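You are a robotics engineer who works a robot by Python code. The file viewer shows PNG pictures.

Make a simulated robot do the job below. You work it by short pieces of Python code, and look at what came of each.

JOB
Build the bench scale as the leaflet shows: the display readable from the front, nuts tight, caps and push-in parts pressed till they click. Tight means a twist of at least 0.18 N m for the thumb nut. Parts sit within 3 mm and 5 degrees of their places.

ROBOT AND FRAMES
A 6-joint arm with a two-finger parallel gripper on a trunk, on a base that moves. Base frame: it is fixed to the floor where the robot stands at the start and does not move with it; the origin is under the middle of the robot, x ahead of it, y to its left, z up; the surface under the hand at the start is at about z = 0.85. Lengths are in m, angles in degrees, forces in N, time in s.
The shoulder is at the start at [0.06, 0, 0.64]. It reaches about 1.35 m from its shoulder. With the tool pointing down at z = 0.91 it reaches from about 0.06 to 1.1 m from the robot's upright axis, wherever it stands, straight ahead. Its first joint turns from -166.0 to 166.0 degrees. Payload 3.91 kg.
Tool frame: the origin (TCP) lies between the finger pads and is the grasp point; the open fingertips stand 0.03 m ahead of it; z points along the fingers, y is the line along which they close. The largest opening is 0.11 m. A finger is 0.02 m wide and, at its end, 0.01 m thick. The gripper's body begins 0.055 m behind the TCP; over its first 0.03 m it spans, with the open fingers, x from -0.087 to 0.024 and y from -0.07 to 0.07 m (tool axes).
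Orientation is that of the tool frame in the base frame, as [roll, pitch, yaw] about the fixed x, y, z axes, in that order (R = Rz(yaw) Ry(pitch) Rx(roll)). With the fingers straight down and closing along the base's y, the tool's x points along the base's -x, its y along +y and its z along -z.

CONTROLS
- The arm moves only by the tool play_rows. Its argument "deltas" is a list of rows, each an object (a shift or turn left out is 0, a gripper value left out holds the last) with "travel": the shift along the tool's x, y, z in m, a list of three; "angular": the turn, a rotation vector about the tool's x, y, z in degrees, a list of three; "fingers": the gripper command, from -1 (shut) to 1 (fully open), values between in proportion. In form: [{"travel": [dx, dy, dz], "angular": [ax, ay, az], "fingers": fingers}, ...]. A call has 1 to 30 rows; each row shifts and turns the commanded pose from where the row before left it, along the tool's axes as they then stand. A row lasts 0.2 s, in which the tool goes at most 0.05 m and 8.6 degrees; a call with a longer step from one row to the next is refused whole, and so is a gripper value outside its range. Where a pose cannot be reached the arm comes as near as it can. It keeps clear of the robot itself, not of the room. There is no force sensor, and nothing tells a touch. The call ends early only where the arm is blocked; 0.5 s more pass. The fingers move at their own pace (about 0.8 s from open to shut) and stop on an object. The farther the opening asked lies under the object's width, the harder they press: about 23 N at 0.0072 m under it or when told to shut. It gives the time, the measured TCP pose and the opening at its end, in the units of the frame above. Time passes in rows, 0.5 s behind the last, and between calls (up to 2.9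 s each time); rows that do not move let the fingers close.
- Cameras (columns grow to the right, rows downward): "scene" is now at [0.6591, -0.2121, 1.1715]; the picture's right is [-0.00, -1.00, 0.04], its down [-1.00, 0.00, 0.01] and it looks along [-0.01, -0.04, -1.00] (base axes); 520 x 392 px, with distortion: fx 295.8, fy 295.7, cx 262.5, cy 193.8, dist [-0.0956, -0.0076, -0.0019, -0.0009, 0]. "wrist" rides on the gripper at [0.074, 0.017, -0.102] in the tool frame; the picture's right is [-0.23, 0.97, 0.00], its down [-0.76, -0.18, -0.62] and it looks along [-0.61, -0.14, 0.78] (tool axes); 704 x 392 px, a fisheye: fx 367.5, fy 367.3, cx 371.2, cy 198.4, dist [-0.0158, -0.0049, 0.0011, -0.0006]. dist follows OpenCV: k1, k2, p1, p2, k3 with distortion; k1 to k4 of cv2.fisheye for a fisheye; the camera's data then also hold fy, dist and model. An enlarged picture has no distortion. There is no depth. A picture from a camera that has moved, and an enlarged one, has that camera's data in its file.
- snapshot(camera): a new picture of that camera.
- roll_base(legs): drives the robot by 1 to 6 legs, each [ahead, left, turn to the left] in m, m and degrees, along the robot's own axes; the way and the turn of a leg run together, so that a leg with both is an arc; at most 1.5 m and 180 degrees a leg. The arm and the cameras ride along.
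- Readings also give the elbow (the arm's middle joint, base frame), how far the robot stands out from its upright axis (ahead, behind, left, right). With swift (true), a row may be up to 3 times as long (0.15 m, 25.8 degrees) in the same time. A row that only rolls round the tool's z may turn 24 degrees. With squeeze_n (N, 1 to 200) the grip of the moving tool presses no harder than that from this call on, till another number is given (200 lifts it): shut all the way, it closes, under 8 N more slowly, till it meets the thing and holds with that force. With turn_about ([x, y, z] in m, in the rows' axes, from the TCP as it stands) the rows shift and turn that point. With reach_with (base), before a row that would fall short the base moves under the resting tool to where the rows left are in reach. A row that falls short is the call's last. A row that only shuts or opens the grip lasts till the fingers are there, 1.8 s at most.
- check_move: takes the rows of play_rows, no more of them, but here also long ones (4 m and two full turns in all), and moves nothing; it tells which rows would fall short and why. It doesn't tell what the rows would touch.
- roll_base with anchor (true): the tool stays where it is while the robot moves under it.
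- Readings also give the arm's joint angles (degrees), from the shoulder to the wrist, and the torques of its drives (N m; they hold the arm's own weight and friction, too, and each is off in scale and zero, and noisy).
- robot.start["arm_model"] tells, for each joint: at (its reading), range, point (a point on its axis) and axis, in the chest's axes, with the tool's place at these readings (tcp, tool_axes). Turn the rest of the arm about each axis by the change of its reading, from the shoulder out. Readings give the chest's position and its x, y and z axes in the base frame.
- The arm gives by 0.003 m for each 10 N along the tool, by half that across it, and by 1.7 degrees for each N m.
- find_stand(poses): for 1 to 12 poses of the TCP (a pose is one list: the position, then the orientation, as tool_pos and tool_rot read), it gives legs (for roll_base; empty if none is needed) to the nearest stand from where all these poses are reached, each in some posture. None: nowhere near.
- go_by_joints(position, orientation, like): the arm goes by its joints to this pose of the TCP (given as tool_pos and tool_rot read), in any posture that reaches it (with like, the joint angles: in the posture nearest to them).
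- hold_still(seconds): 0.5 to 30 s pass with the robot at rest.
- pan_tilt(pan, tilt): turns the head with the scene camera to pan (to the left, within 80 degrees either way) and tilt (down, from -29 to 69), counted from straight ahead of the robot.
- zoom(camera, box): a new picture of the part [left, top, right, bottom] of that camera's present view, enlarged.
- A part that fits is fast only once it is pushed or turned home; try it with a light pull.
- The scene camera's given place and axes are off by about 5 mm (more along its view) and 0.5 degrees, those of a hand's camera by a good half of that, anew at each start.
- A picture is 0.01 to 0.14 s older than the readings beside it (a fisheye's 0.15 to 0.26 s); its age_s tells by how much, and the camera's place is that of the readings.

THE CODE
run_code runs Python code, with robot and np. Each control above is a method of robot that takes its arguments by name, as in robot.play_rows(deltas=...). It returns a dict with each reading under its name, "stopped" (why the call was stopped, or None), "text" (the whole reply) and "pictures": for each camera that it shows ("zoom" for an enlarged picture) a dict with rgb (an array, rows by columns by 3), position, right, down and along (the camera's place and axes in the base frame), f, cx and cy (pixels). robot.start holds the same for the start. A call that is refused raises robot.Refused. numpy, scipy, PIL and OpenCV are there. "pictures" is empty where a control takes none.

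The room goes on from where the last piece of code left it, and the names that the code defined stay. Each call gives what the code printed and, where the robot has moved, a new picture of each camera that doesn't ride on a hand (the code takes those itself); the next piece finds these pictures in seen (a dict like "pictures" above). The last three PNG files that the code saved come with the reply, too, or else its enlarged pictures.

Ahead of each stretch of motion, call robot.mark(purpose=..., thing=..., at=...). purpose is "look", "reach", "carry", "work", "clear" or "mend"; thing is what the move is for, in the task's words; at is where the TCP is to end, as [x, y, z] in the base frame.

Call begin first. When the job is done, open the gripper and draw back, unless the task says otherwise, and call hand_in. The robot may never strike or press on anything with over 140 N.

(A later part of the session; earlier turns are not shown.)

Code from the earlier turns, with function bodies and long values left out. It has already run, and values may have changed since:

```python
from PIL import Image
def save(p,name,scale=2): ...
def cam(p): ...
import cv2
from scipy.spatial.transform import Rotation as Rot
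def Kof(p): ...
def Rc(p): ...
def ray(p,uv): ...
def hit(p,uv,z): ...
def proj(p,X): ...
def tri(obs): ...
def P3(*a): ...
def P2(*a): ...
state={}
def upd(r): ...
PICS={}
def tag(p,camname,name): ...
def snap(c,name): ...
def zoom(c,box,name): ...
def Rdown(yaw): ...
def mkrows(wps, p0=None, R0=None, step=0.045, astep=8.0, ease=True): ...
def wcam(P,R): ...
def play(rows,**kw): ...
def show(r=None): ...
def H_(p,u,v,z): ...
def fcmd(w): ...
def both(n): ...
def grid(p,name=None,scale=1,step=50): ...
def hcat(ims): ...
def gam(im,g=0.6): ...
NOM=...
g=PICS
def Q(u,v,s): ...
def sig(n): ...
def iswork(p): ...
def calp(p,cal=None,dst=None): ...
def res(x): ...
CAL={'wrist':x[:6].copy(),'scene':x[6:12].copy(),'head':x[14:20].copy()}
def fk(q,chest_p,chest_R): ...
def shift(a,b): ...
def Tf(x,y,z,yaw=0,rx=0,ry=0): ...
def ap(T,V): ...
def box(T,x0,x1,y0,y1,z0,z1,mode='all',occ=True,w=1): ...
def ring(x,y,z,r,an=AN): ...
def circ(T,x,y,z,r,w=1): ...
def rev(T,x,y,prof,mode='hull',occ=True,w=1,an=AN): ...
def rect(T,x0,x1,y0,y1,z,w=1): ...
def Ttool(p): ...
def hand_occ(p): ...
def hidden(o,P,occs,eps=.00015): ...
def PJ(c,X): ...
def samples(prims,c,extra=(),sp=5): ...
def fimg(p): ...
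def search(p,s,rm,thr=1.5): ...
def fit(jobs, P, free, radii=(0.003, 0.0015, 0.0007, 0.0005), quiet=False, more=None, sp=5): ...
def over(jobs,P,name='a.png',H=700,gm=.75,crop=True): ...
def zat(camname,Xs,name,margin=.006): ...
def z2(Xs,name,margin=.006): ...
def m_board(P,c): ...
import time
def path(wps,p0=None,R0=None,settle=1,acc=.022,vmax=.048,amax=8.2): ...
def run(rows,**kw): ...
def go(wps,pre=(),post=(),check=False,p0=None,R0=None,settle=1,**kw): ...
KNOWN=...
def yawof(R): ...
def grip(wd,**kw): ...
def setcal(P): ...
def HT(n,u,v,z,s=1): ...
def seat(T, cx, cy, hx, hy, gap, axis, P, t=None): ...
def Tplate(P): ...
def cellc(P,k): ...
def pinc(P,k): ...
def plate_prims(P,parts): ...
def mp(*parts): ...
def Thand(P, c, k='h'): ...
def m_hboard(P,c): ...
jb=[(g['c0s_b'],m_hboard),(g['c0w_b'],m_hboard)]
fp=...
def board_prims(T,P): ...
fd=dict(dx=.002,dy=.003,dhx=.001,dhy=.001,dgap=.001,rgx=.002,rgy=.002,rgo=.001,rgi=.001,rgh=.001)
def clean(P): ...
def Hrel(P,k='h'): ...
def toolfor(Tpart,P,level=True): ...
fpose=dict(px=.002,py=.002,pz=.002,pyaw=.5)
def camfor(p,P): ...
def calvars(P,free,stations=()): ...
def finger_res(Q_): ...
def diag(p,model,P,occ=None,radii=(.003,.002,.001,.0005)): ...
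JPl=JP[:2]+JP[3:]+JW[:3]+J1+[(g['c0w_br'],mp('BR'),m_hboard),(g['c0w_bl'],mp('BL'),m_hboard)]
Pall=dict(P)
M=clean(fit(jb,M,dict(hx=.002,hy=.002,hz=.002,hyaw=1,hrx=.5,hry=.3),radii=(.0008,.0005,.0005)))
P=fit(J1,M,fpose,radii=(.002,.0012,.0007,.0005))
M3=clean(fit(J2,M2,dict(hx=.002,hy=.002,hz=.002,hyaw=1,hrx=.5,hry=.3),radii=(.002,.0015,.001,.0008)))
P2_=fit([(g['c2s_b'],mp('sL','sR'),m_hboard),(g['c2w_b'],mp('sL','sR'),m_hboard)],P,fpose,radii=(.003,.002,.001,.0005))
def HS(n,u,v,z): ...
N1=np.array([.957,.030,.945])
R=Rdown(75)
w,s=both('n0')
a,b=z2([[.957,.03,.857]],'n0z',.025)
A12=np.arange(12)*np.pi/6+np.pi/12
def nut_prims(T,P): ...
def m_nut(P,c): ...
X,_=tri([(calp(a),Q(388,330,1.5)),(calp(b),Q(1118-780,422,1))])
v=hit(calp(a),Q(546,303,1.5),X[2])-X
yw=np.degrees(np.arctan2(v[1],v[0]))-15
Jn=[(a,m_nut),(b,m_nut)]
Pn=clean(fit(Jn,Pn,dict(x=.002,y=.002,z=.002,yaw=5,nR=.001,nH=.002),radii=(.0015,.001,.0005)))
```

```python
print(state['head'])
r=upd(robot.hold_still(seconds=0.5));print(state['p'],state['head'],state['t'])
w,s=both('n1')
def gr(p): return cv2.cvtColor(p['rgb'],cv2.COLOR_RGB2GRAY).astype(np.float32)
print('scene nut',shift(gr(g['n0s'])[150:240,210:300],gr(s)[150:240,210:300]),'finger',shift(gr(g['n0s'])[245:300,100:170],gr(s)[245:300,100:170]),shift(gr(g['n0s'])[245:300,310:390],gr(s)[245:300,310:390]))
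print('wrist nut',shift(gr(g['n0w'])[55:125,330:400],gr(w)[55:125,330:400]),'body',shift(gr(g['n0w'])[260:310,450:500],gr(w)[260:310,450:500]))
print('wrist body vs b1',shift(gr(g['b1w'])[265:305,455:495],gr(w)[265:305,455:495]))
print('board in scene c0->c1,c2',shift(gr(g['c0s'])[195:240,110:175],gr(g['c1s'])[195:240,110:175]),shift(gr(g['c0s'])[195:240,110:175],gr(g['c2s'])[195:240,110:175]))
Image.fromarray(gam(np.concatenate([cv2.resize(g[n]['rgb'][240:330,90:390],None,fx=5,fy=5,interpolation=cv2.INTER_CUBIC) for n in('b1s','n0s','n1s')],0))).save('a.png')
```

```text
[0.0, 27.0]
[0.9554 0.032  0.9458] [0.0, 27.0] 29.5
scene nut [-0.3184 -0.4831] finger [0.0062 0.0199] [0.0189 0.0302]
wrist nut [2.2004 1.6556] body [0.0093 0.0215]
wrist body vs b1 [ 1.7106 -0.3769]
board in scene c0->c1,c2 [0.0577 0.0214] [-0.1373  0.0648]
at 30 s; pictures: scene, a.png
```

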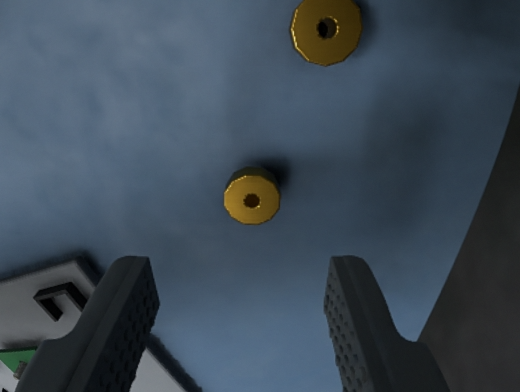

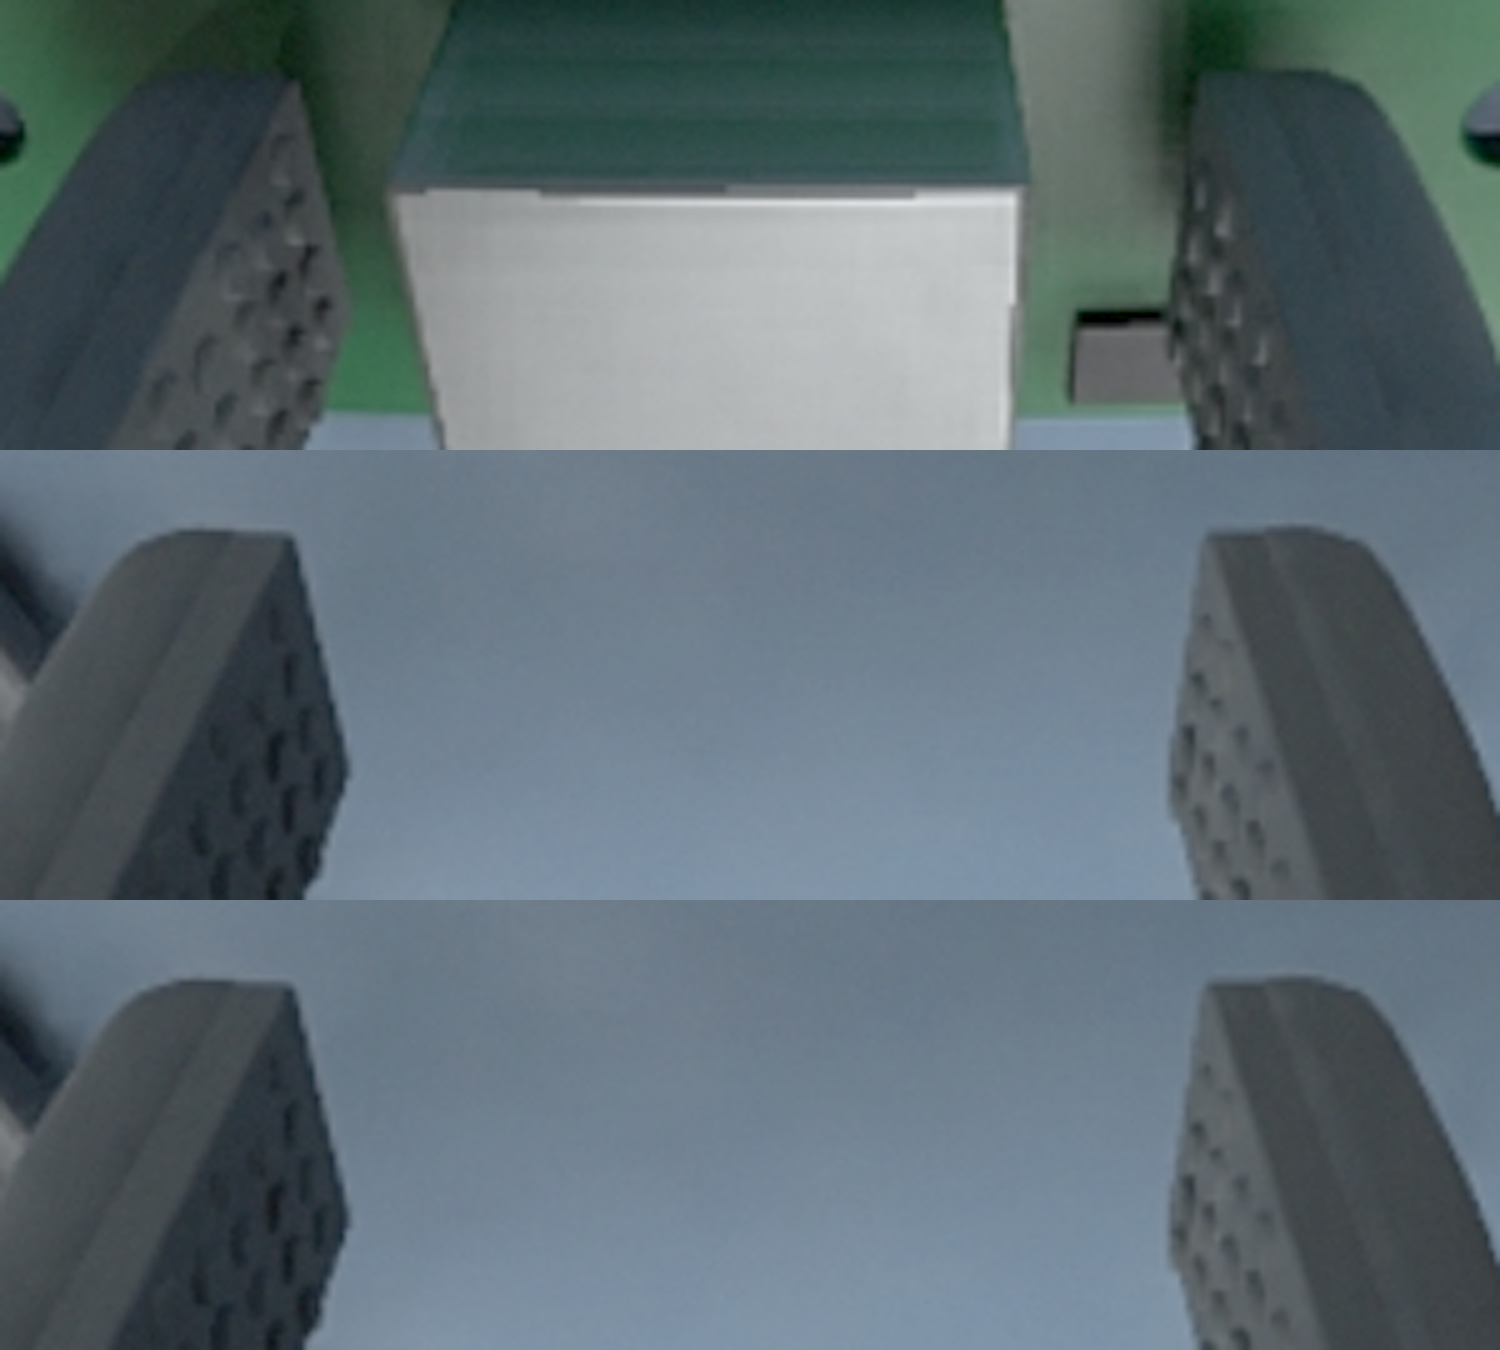

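```python
ns=['W0','W1','b0w','b1w','c0w','c1w','c2w','n1w']
def nrm(x): x=x.astype(float);return np.clip((x-x.min())/(np.percentile(x,99.5)-x.min())*255,0,255).astype(np.uint8)
Image.fromarray(np.concatenate([hcat([cv2.resize(nrm(g[n]['rgb'][y-19:y+19,x-19:x+19]),None,fx=5,fy=5,interpolation=cv2.INTER_CUBIC) for n in ns]) for x,y in((476,284),(590,260),(207,313),(612,222))],0)).save('a.png')
Image.fromarray(np.concatenate([hcat([cv2.resize(nrm(g[n]['rgb'][245:275,x-20:x+20]),None,fx=8,fy=8,interpolation=cv2.INTER_CUBIC) for n,x in l]) for l in([('b0s',125),('b1s',143),('c0s',165),('c2s',165),('n1s',143)],[('b0s',355),('b1s',337),('c0s',315),('c2s',315),('n1s',337)])],0)).save('b.png')
a,b=z2([[.957,.03,.857]],'n1z',.025);Jn=[(a,m_nut),(b,m_nut)]
X,e=tri([(calp(a),proj(calp(a),X)),(calp(b),proj(calp(b),X))])
Pn=clean(fit(Jn,Pn,dict(x=.002,y=.002,z=.002,yaw=5,nR=.001,nH=.002),radii=(.002,.0015,.001,.0005)))
over(Jn,Pn,'c.png')
```

```text
x=0.9576(0.0001) y=0.0313(0.0001) z=0.8666(0.0002) yaw=71.7364(1.2993) nR=0.0124(0.0001) nH=0.0105(0.0005)
n1zs n=104 med=0.16mm  n1zw n=192 med=0.04mm
at 30 s; pictures: a.png, b.png, c.png
```

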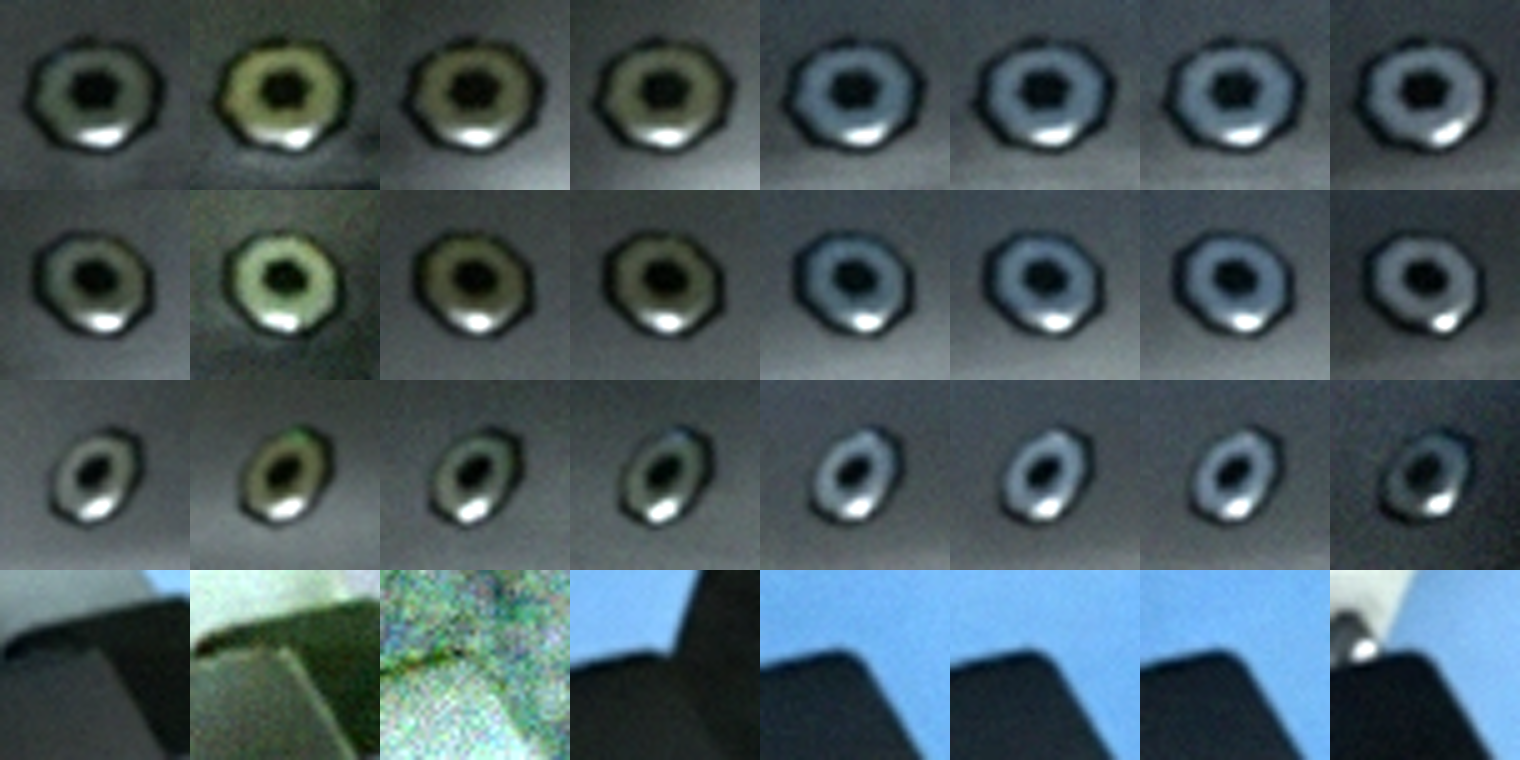

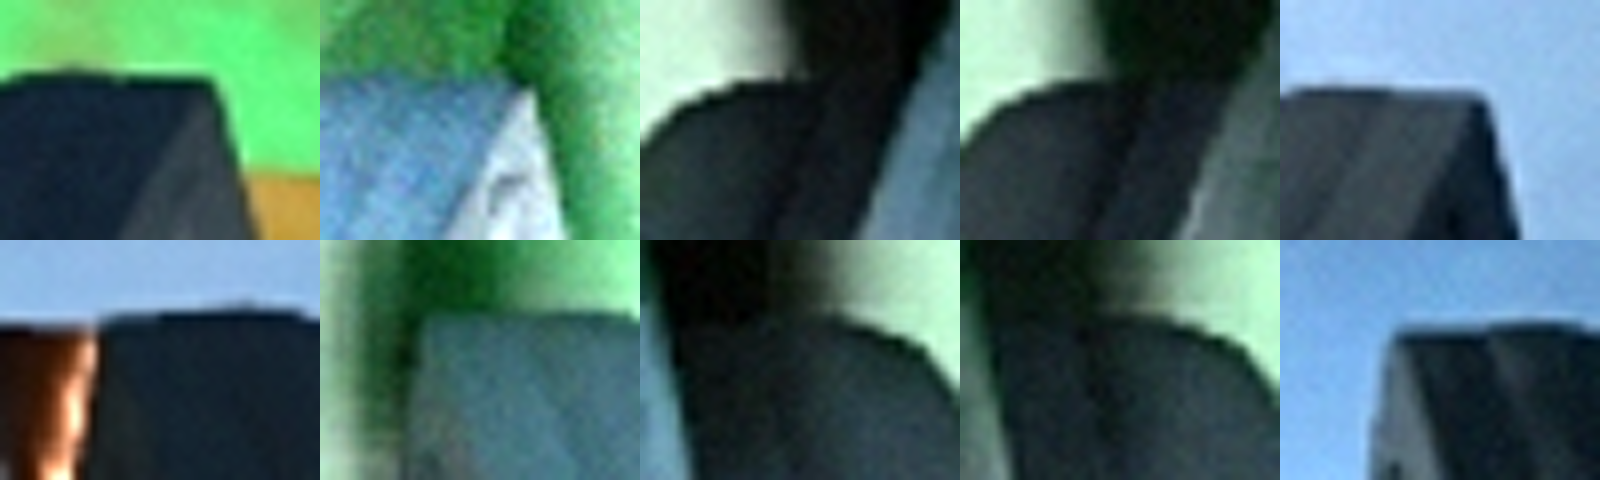

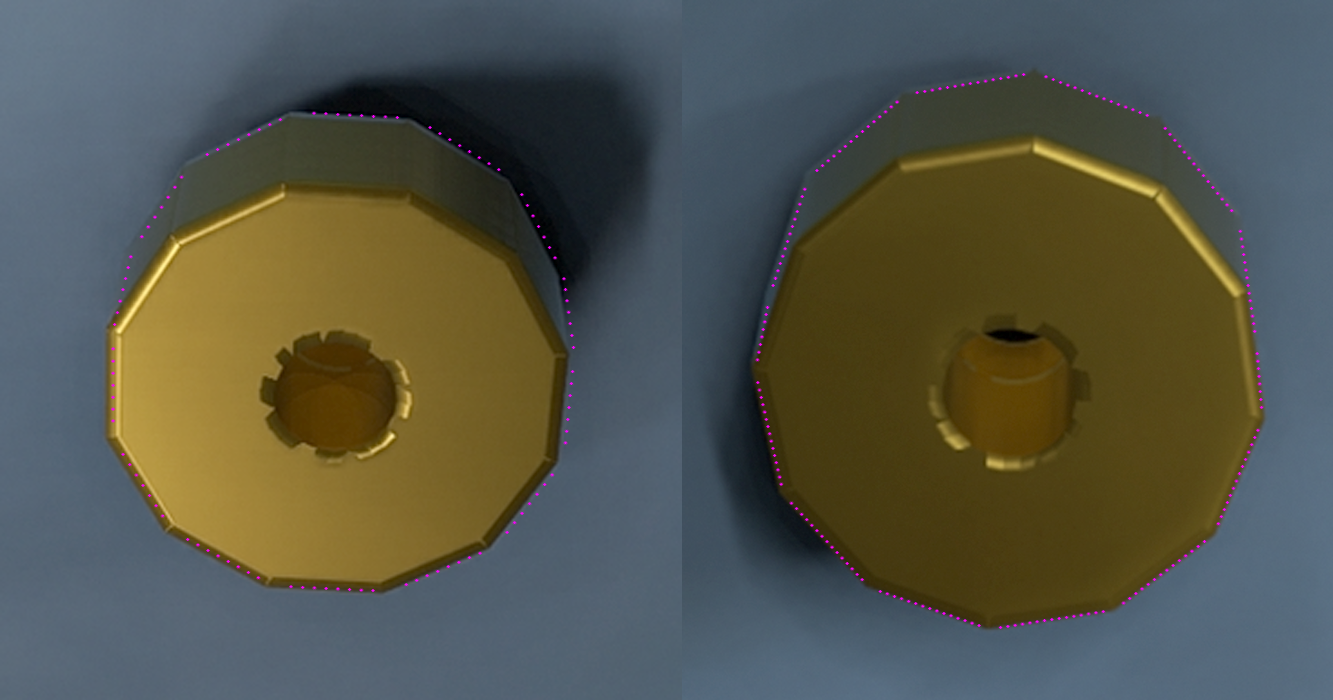

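```python
src4='''
def upd(r,rows=None):
    if r.get('tool_pos') is None: return r
    rp=np.array(r['tool_pos'],float);rR=Rot.from_euler('xyz',r['tool_rot'],degrees=True).as_matrix()
    state.update(rp=rp,rR=rR,w=r['grip_width'],q=r.get('joint angles'),tq=r.get('joint torques'),t=r.get('time'),head=r.get('head pan, tilt'),r=r)
    if rows is not None:
        p,R=state['p'].copy(),state['R'].copy()
        for w in rows:
            p=p+R@np.array(w.get('travel',[0,0,0]),float);R=R@Rot.from_rotvec(w.get('angular',[0,0,0]),degrees=True).as_matrix()
        state['p'],state['R']=p,R
        if r.get('stopped'): state['p'],state['R']=rp.copy(),rR.copy()
    return r
def blend(K):
    state['p']=state['p']+K*(state['rp']-state['p'])
    state['R']=Rot.from_rotvec(K*Rot.from_matrix(state['rR']@state['R'].T).as_rotvec()).as_matrix()@state['R']
def play(rows,**kw):
    r=robot.play_rows(deltas=rows,**kw); upd(r,rows)
    if r.get('stopped'): print('STOPPED',r['stopped'])
    return r
def report(n=''):
    print('t %.1f %s cmd'%(state['t'],n),state['p'],'yaw %.1f'%yawof(state['R']),'read-cmd mm',((state['rp']-state['p'])*1e3).round(1),'deg',Rot.from_matrix(state['rR']@state['R'].T).as_rotvec(degrees=True).round(2),'w',state['w'],'q',state['q'],'tq',state['tq'])
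    ex=[l for l in state['r']['text'].split('\\n') if l.split(':')[0] not in KNOWN]
    if ex: print(ex)
def go(wps,pre=(),post=(),check=False,settle=2,K=None,**kw):
    p0=state['p'].copy();rows,P,R=path(wps,settle=settle);rows=list(pre)+rows+list(post)
    if check:
        t=robot.check_move(deltas=rows[:30])['text']
        if 'every row' not in t: print(t);raise RuntimeError('reach')
    r=run(rows,**kw);report('rows %d'%len(rows))
    if K is None: K=.3 if np.linalg.norm(P-p0)>.045 else 0
    if K: blend(K)
    return r
def grip(wd,**kw):
    r=play([{'fingers':-1. if wd<0 else fcmd(wd)}],**kw);report('grip');return r
HP=np.array([0,.025,-.097])
def camfor(p,P):
    cal=CAL
    if 'cw0' in P: cal=dict(CAL,wrist=np.array([P['cw%d'%i] for i in range(6)]),scene=np.array([P['cs%d'%i] for i in range(6)]))
    k='st%s_'%p['t'];dst=np.array([P[k+str(i)] for i in range(6)]) if k+'0' in P else None
    c=calp(p,cal,dst)
    if dst is not None: c['tp']=p['tp']+dst[:3];c['tR']=Rot.from_rotvec(dst[3:]).as_matrix()@p['tR']
    if p['cam']=='scene' and iswork(p):
        k='hd%s_'%p['t'];a,b=(P[k+'0'],P[k+'1']) if k+'0' in P else (P.get('ht',0),P.get('hp',0))
        if a or b:
            Mx=np.stack([c['right'],c['down'],c['along']],1);D=Rot.from_rotvec([np.radians(a),np.radians(b),0]).as_matrix()
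            c['position']=c['position']+Mx@(HP-D@HP);c['right'],c['down'],c['along']=(Mx@D).T
    return c
def m_fing(P,c):
    T=Ttool(c);o=[]
    for s in(1,-1):
        y=s*(c['w']/2+.0008+P.get('fdw',0));x=.0096
        V=ap(T,[[-x,y+s*.001,.03],[-x,y+s*.0035,.03],[-x+.001,y,.03],[x-.001,y,.03]])
        o.append(dict(V=V,E=[(0,1),(2,3)],occ=False,w=1))
    return o
'''
open('lib4.py','w').write(src4); exec(src4)
state['rp']=state['p'].copy();state['rR']=state['R'].copy()
M.update(nR=.0125,nH=.0105,ht=0.,hp=0.)
Pn.update(ht=0.,hp=0.)
Pn=clean(fit(Jn,Pn,dict(x=.002,y=.002,z=.002,yaw=5,nR=.001,nH=.002,ht=.1,hp=.15),radii=(.001,.0005)))
Jn2=[(g['n0ys'],m_nut)]
X2=hit(camfor(g['n0ys'],Pn),proj(camfor(g['n0ys'],Pn),hit(camfor(g['n0s'],Pn),[326,29],Pn['z'])),Pn['z'])
Pn2=clean(fit(Jn2,dict(Pn,x=X2[0],y=X2[1],yaw=85),dict(x=.002,y=.002,yaw=15),radii=(.002,.001,.0005)));over(Jn2,Pn2,'b.png',H=400)
G=np.array([Pn['x'],Pn['y'],Pn['z']-.0085+.03]);R=Rdown(Pn['yaw']);print(G)
go([dict(p=G+[0,0,.025],R=R,f=.042),dict(p=G,v=.015)],settle=0,K=0)
grip(-1)
w,s=both('n2');save(w,'w.png',1.5)
```

```text
x=0.9576(0.0001) y=0.0312(0.0002) z=0.8667(0.0005) yaw=71.6040(1.2143) nR=0.0124(0.0001) nH=0.0105(0.0005) ht=-0.0033(0.0960) hp=0.0803(0.0319)
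n1zs n=104 med=0.03mm  n1zw n=192 med=0.04mm
x=1.0015(0.0001) y=0.0903(0.0001) yaw=90.9321(1.6542)
n0ys n=127 med=0.05mm
[0.9576 0.0312 0.8882]
t 30.9 rows 4 cmd [0.9576 0.0312 0.8882] yaw 71.6 read-cmd mm [ 0.9 -0.2 -0.7] deg [-0.06 -0.19 -0.  ] w 0.0421 q [-2.0, 30.9, 0.0, 66.7, 0.0, 81.9, -69.6] tq [0.87, -50.45, -0.08, -20.2, 0.15, -0.11, -0.11]
t 31.5 grip cmd [0.9576 0.0312 0.8882] yaw 71.6 read-cmd mm [ 0.6 -0.7 -0.6] deg [-0.03 -0.09 -0.  ] w 0.025 q [-2.0, 30.9, 0.0, 66.7, 0.0, 81.9, -69.6] tq [0.61, -50.56, -0.17, -20.86, 0.08, 0.04, -0.17]
at 32 s; pictures: scene, b.png, w.png
```

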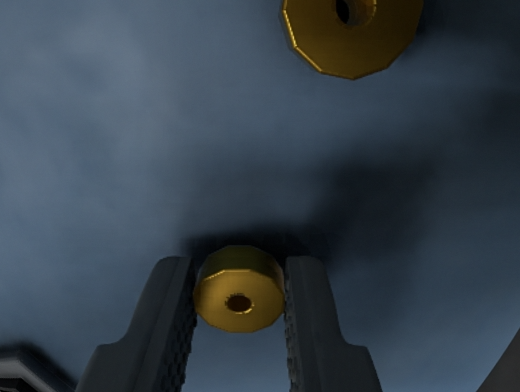

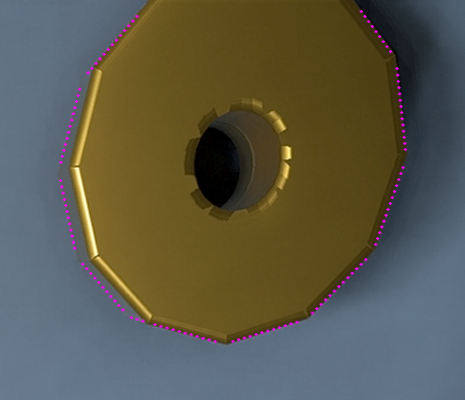

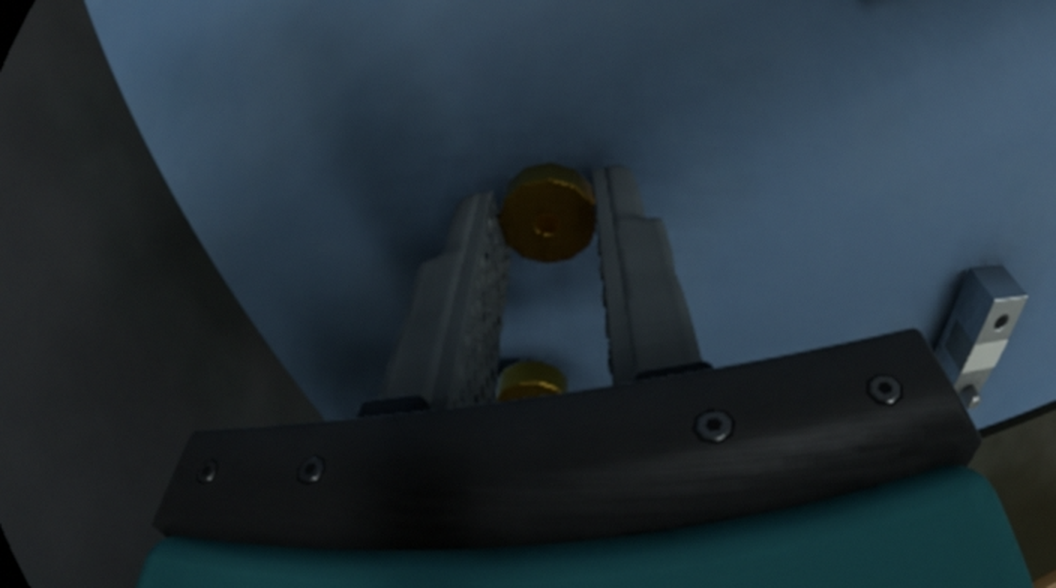

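```python
M.update(px=.7613,py=-.1046,pz=.859,pyaw=4.15)
SL=ap(Tplate(M),[0,.05,0]);SR=ap(Tplate(M),[0,-.05,0]);print(SL,SR)
robot.mark(purpose='carry',thing='thumb nut',at=[SL[0],SL[1],.905])
go([dict(p=state['p']+[0,0,.06],v=.03,r=.025,R=Rdown(78)),dict(p=[SL[0],SL[1],.944],R=Rdown(160))],check=True,settle=3)
w,s=both('m0')
a,b=z2([[SL[0],SL[1],.868],[SL[0],SL[1],.925]],'m0z',.02)
Image.fromarray(gam(hcat([grid(a,scale=1.5),b['rgb']]))).save('a.png');save(w,'w.png',1.5)
```

```text
[ 0.7577 -0.0547  0.859 ] [ 0.7649 -0.1545  0.859 ]
t 35.0 rows 17 cmd [ 0.7577 -0.0547  0.944 ] yaw 160.0 read-cmd mm [ 1.2  0.  -1.7] deg [ 0.16  0.15 -0.1 ] w 0.025 q [4.5, 10.3, 0.0, 91.3, 0.2, 78.3, -164.5] tq [0.79, -33.03, -0.26, -20.81, 0.03, -0.02, 0.03]
at 35 s; pictures: scene, a.png, w.png
```

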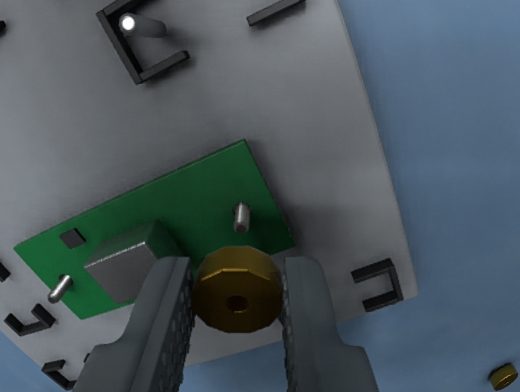

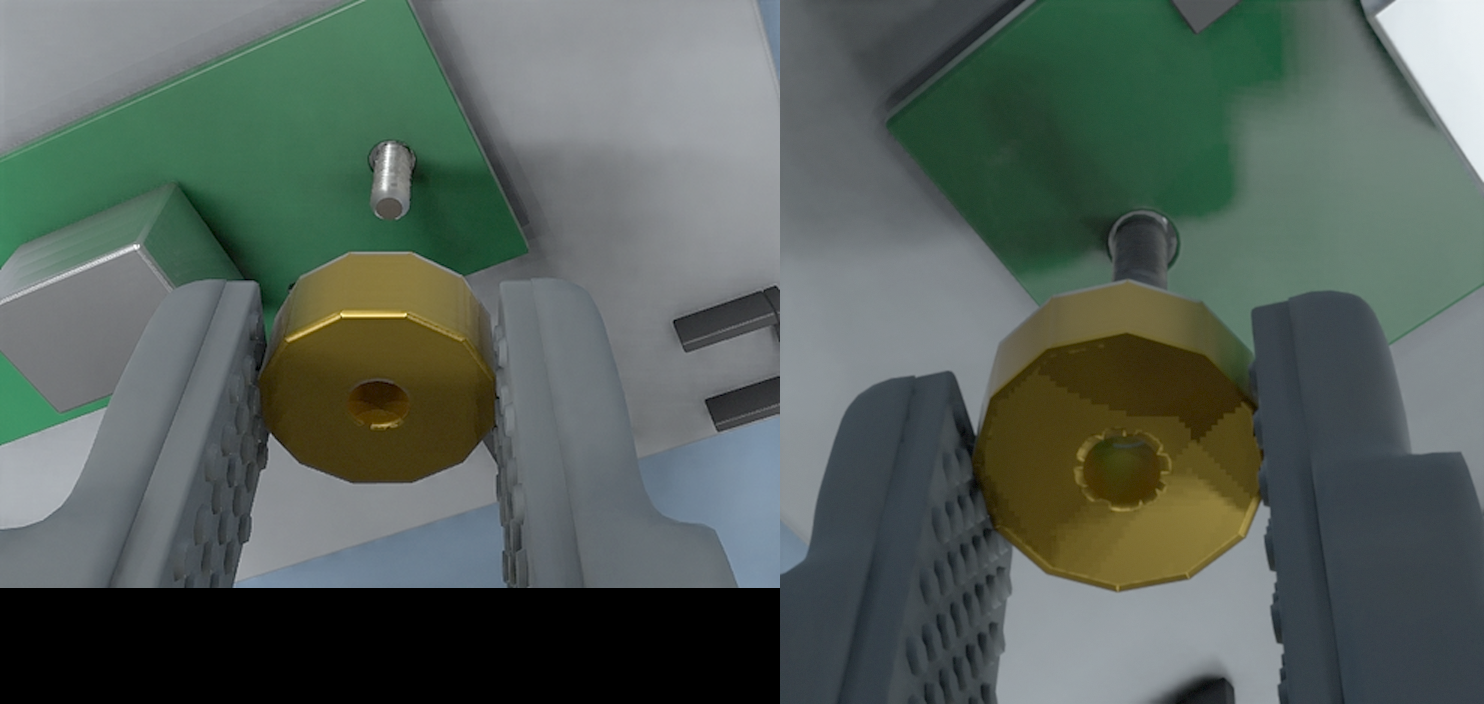

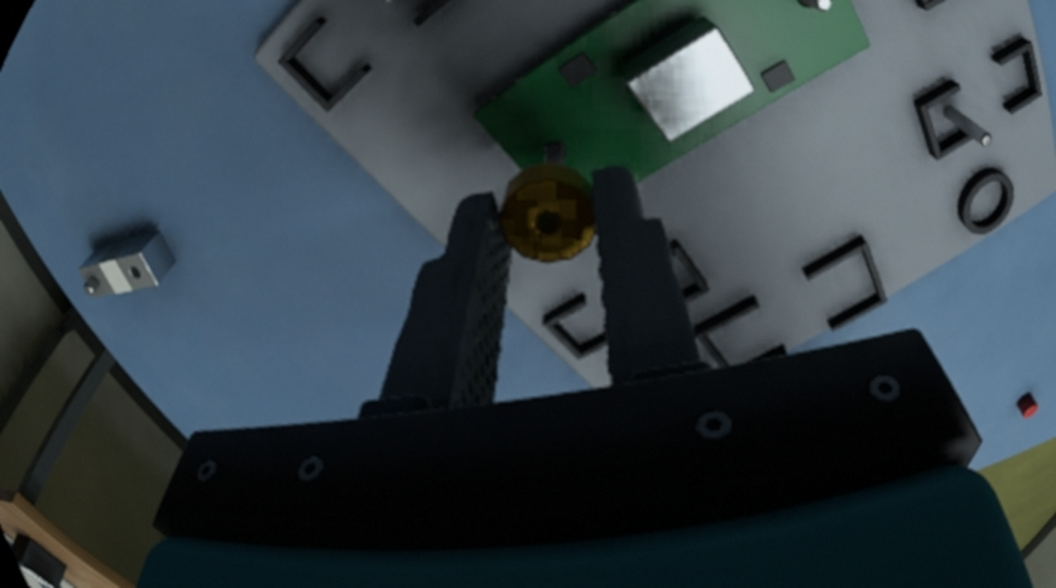

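```python
src5='''
PLACED=[]   # functions P->prims of parts that sit on the plate
def placed_occ(P):
    o=[]
    for f in PLACED: o+=f(P)
    return [q for q in o if q['occ']]
def nativecam(camname):
    t=dict(PICS['b0s' if camname=='scene' else 'b0w']);t.update(tp=state['p'],tR=state['R'],w=state['w'],t=state['t']);return calp(t)
def auto_jobs(parts,P,name,held=None,maxn=4,focus=None):
    occ=lambda P,c:placed_occ(P)+(held(P,c) if held else [])
    J=[]
    for cn in('scene','wrist'):
        c=nativecam(cn);cand=[]
        for k in parts:
            ks=k.split('+');pr=plate_prims(P,ks);s=samples(pr,c,occ(P,c),sp=2)
            if s is None or len(s['U'])<25: continue
            cand.append((np.median(s['mpp']),k,ks,s['U']))
        cand.sort(key=lambda x:x[0])
        for _,k,ks,U in cand[:maxn]:
            h,w=c['rgb'].shape[:2];a=U.min(0)-10;b=U.max(0)+10;ce=(a+b)/2;hs=np.maximum((b-a)/2,45 if cn=='wrist' else 33)
            a=np.clip(ce-hs,0,[w-20,h-20]);b=np.clip(ce+hs,20,[w,h])
            J.append((zoom(cn,[*a,*b],name+cn[0]+'_'+k),mp(*ks),occ))
    return J
def sheet(J,P,name='a.png',H=330,per=4):
    rows=[];names=list(dict.fromkeys(j[0]['name'] for j in J))
    for i in range(0,len(names),per):
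        over([j for j in J if j[0]['name'] in names[i:i+per]],P,'_t.bmp',H=H);rows.append(np.array(Image.open('_t.bmp')))
    W=max(r.shape[1] for r in rows);Image.fromarray(np.concatenate([np.pad(r,((0,0),(0,W-r.shape[1]),(0,0))) for r in rows],0)).save(name)
ALLP=['FR+pinFR','FL+pinFL','BR+pinBR','BL+pinBL','bat','disp','ring']
fhead=dict(ht=.15,hp=.15)
'''
open('lib5.py','w').write(src5); exec(src5)
PLACED.append(lambda P:board_prims(Tplate(P)@Tf(0,0,.009),P))
def m_hnut(P,c): return nut_prims(Thand(P,c),P)
P=dict(M,hx=0,hy=0,hz=-.0215,hyaw=0,hrx=0,hry=0,nR=.0125,nH=.0105)
Jh=[(a,m_hnut),(b,m_hnut)]
P=clean(fit(Jh,P,dict(hx=.002,hy=.0005,hz=.002,hyaw=3,nR=.0005,nH=.001,ht=.15,hp=.15),radii=(.002,.001,.0005)))
Jp=auto_jobs(ALLP,P,'m0',m_hnut)
Js=[(a,mp('sL'),lambda P,c:placed_occ(P)+m_hnut(P,c)),(b,mp('sL'),lambda P,c:placed_occ(P)+m_hnut(P,c))]
P=clean(fit(Jp,P,dict(fpose),radii=(.003,.002,.0012)))
P.update(_ht=0,_hp=0)
P=clean(fit(Jp+Jh+Js,P,dict(fpose,hx=.002,hy=.0005,hz=.002,hyaw=3,**fhead),radii=(.0015,.001,.0007,.0005)))
sheet(Jp,P,'a.png');over(Jh+Js,P,'b.png')
print('nut in plate frame',ap(np.linalg.inv(Tplate(P))@Thand(P,a),[0,0,0]))
JM0=(Jp,Jh,Js,dict(P))
```

```text
hx=-0.0010(0.0002) hy=-0.0001(0.0001) hz=-0.0218(0.0004) hyaw=-0.3824(1.4051) nR=0.0125(0.0001) nH=0.0099(0.0004) ht=-0.0407(0.1424) hp=0.2405(0.0501)
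m0zs n=79 med=0.04mm  m0zw n=112 med=0.04mm
px=0.7614(0.0000) py=-0.1050(0.0000) pz=0.8600(0.0000) pyaw=4.3632(0.0118)
m0s_disp n=85 med=0.20mm  m0s_FL+pinFL n=422 med=0.36mm  m0s_BL+pinBL n=177 med=0.48mm  m0w_FR+pinFR n=519 med=0.48mm  m0w_BL+pinBL n=555 med=0.20mm  m0w_ring n=188 med=0.69mm  m0w_disp n=216 med=0.37mm
px=0.7614(0.0000) py=-0.1048(0.0000) pz=0.8608(0.0001) pyaw=4.4065(0.0138) hx=-0.0006(0.0001) hy=-0.0003(0.0001) hz=-0.0224(0.0001) hyaw=-0.2164(1.4023) ht=0.1909(0.0117) hp=0.3510(0.0131)
m0s_disp n=87 med=0.06mm  m0s_FL+pinFL n=431 med=0.09mm  m0s_BL+pinBL n=178 med=0.17mm  m0w_FR+pinFR n=521 med=0.43mm  m0w_BL+pinBL n=563 med=0.11mm  m0w_ring n=189 med=0.28mm  m0w_disp n=212 med=0.10mm  m0zs n=78 med=0.05mm  m0zw n=112 med=0.03mm  m0zs n=103 med=0.29mm  m0zw n=47 med=0.25mm
nut in plate frame [0.0012 0.0502 0.0603]
at 35 s; pictures: a.png, b.png
```

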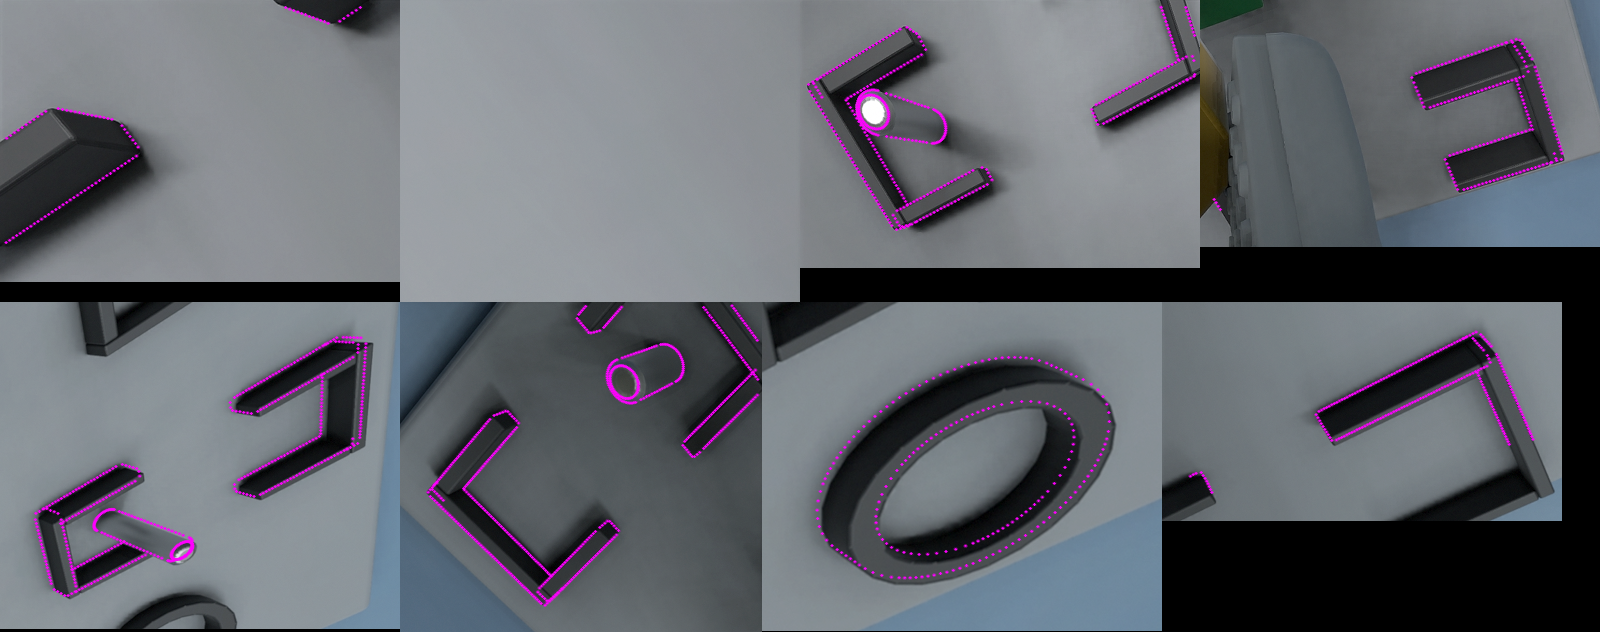

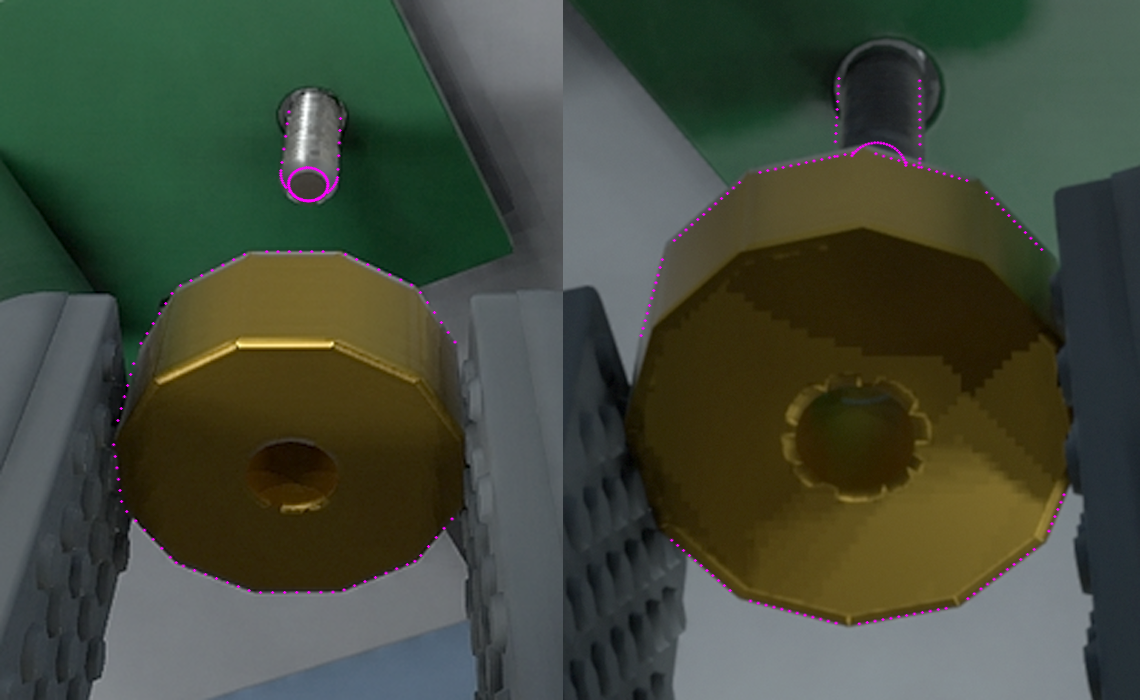

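```python
_s=samples
exec(open('lib.py').read().split('def samples')[1].split('FL={}')[0].join(['def samples','']).replace("ok=(U[:,0]>6)","cc=(P-c['position']);ok=((cc@c['along'])>.55*np.linalg.norm(cc,axis=1) if c['cam']=='scene' else True)&(U[:,0]>6)"))
def hand_occ(p):
    T=Ttool(p);h=p['w']/2;o=[box(T,-.02,.0245,-.072,.072,-.085,-.054,'none')]
    for s in(1,-1):
        o+=[box(T,-.0105,.0105,s*(h-.0001),s*(h+.0115),-.06,.0306,'none'),box(T,-.0115,.0115,s*(h+.004),s*(h+.02),-.06,.006,'none')]
    return o
for n,p in PICS.items():
    if p['cam']=='wrist' and p['t'] in(16.0,17.4,22.2,23.7): p['t']=round(p['t']-.2,1)
Jp=[j for j in Jp if j[0]['name'] not in('m0s_disp','m0s_ring')]
PC=dict(Pall);PC.update({k:JM0[3][k] for k in('nR','nH')});PC.update(ht=0.,hp=0.,nx=-.001,ny=0.,nz=-.0218,nyaw=0.,_ny=0.)
def m_hnut0(P,c): return nut_prims(Thand(P,c,'n'),P)
Jm0=[(j[0],j[1],lambda P,c:placed_occ(P)+m_hnut0(P,c)) for j in Jp+Js]+[(a,m_hnut0),(b,m_hnut0)]
free={k:v for k,v in dict(fp,**fd).items() if k not in('cx0','cdx','cy0','cdy','poff','bx','by','dx','dy','rgx','rgy')}
free.update(fa=.0005,fb=.0005,nx=.002,ny=.0002,nz=.002,nR=.0003,nH=.0005,hx=.002,hy=.0002,hz=.002,hyaw=.3,hrx=.5,hry=.5,bL=.0003)
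for k in list(PC):
    if k.startswith('_') and k[1:] not in('hy','hyaw','ny'): del PC[k]
for t,t2 in((22.2,22.0),(23.7,23.5)):
    for i in range(6): PC['st%s_%d'%(t2,i)]=PC['st%s_%d'%(t,i)]
calvars(PC,free,[6.6,22.2,22.0,23.7,23.5,a['t']])
for t in(22.2,23.7,a['t']):
    for i in(0,1): k='hd%s_%d'%(t,i);PC[k]=0.;PC['_'+k]=0;free[k]=.15
PC['hd%s_1'%a['t']]=.25;PC['st%s_2'%a['t']]=-.001
def tie(Q_):
    o=[finger_res(Q_)]
    for t,t2 in((22.2,22.0),(23.7,23.5)): o.append([(Q_['st%s_%d'%(t,i)]-Q_['st%s_%d'%(t2,i)])/(.0006 if i<3 else .001) for i in range(6)])
    o.append([(Q_['hd22.2_%d'%i]-Q_['hd23.7_%d'%i])/.01 for i in(0,1)])
    return np.concatenate(o)
t0=time.time()
PC=fit(JPl+jb+Jm0,PC,free,more=tie,radii=(.002,.002,.0015,.001,.0008,.0006));print(time.time()-t0)
print(finger_res(PC)*3); print({k:round(float(v)*1e3,2) for k,v in PC.items() if k.startswith('st') and k!='str' and k in free})
sheet(Jm0[:-4],PC,'a.png',per=3);over(Jm0[-4:],PC,'b.png');over(jb,PC,'c.png')
```

```text
px=0.7614(0.0003) py=-0.1049(0.0003) pz=0.8598(0.0004) pyaw=4.1555(0.1105) wt=0.0028(0.0000) wh=0.0064(0.0000) chx_=0.0135(0.0000) chy_=0.0335(0.0000) cgap=0.0121(0.0000) pr=0.0030(0.0000) ph=0.0277(0.0001) pc=0.0012(0.0002) ptr=0.0021(0.0000) colr=0.0067(0.0001) colh=0.0060(0.0002) sr=0.0029(0.0000) sh=0.0238(0.0001) sc=0.0020(0.0004) bhx=0.0274(0.0000) bhy=0.0164(0.0000) bgap=0.0122(0.0001) dhx=0.0204(0.0000) dhy=0.0435(0.0000) dgap=0.0121(0.0001) rgo=0.0165(0.0001) rgi=0.0127(0.0001) rgh=0.0049(0.0001) fa=0.0096(0.0001) fb=0.0009(0.0001) nx=-0.0008(0.0002) ny=-0.0000(0.0001) nz=-0.0221(0.0003) nR=0.0126(0.0001) nH=0.0100(0.0003) hx=0.0004(0.0002) hy=-0.0000(0.0001) hz=-0.0357(0.0003) hyaw=-0.1739(0.1168) hrx=0.1508(0.0899) hry=0.4375(0.2253) bL=0.1278(0.0001) cw0=0.0037(0.0002) cs0=0.0057(0.0002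) cw1=0.0002(0.0002) cs1=0.0028(0.0002) cw2=0.0017(0.0003) cs2=0.0015(0.0002) cw3=-0.0041(0.0010) cs3=0.0039(0.0017) cw4=-0.0004(0.0014) cs4=0.0091(0.0015) cw5=-0.0052(0.0016) cs5=0.0028(0.0017) hd22.2_0=-0.0427(0.0789) hd22.2_1=-0.0093(0.0415) hd23.7_0=-0.0423(0.0791) hd23.7_1=-0.0101(0.0425) hd35.0_0=0.0966(0.0813) hd35.0_1=0.1549(0.0407)
c0s_sl n=194 med=0.04mm  c0s_sr n=193 med=0.04mm  c0s_bl n=426 med=0.06mm  c0s_br n=425 med=0.07mm  c0w_fr n=640 med=0.05mm  w0a n=590 med=0.08mm  w0b n=865 med=0.08mm  w0c n=359 med=0.04mm  c1s_a n=287 med=0.05mm  c1s_b n=343 med=0.11mm  c1s_c n=468 med=0.05mm  c1s_d n=217 med=0.02mm  c1w_a n=658 med=0.05mm  c1w_b n=241 med=0.02mm  c0w_br n=169 med=0.07mm  c0w_bl n=114 med=0.05mm  c0s_b n=201 med=0.06mm  c0w_b n=226 med=0.06mm  m0s_FL+pinFL n=432 med=0.08mm  m0s_BL+pinBL n=181 med=0.06mm  m0w_FR+pinFR n=517 med=0.39mm  m0w_BL+pinBL n=559 med=0.10mm  m0w_ring n=190 med=0.28mm  m0w_disp n=371 med=0.15mm  m0zs n=103 med=0.14mm  m0zw n=38 med=0.17mm  m0zs n=67 med=0.03mm  m0zw n=115 med=0.03mm
51.68189001083374
[-2.2723 -0.1078 -0.0112  0.5156  0.5087 -0.8015  1.1628  0.4529  1.7668  0.1265  0.5039 -1.3414 -0.9232 -0.0077]
{'st22.2_0': -0.08, 'st22.2_1': 0.37, 'st22.2_2': -0.16, 'st22.2_3': -1.46, 'st22.2_4': -0.76, 'st22.2_5': 1.1, 'st6.6_0': -0.18, 'st6.6_1': -0.4, 'st6.6_2': -0.17, 'st6.6_3': -2.11, 'st6.6_4': 0.12, 'st6.6_5': 0.3, 'st23.7_0': -0.18, 'st23.7_1': -0.05, 'st23.7_2': 0.99, 'st23.7_3': -0.95, 'st23.7_4': -0.89, 'st23.7_5': -0.29, 'st22.0_0': 0.07, 'st22.0_1': -0.24, 'st22.0_2': -0.46, 'st22.0_3': -1.79, 'st22.0_4': -0.81, 'st22.0_5': 0.93, 'st23.5_0': 0.05, 'st23.5_1': -0.62, 'st23.5_2': 1.44, 'st23.5_3': -1.38, 'st23.5_4': -0.84, 'st23.5_5': -0.19, 'st35.0_0': 0.32, 'st35.0_1': 0.94, 'st35.0_2': -1.67, 'st35.0_3': -6.61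, 'st35.0_4': -0.17, 'st35.0_5': -2.24}
at 35 s; pictures: a.png, b.png, c.png
```

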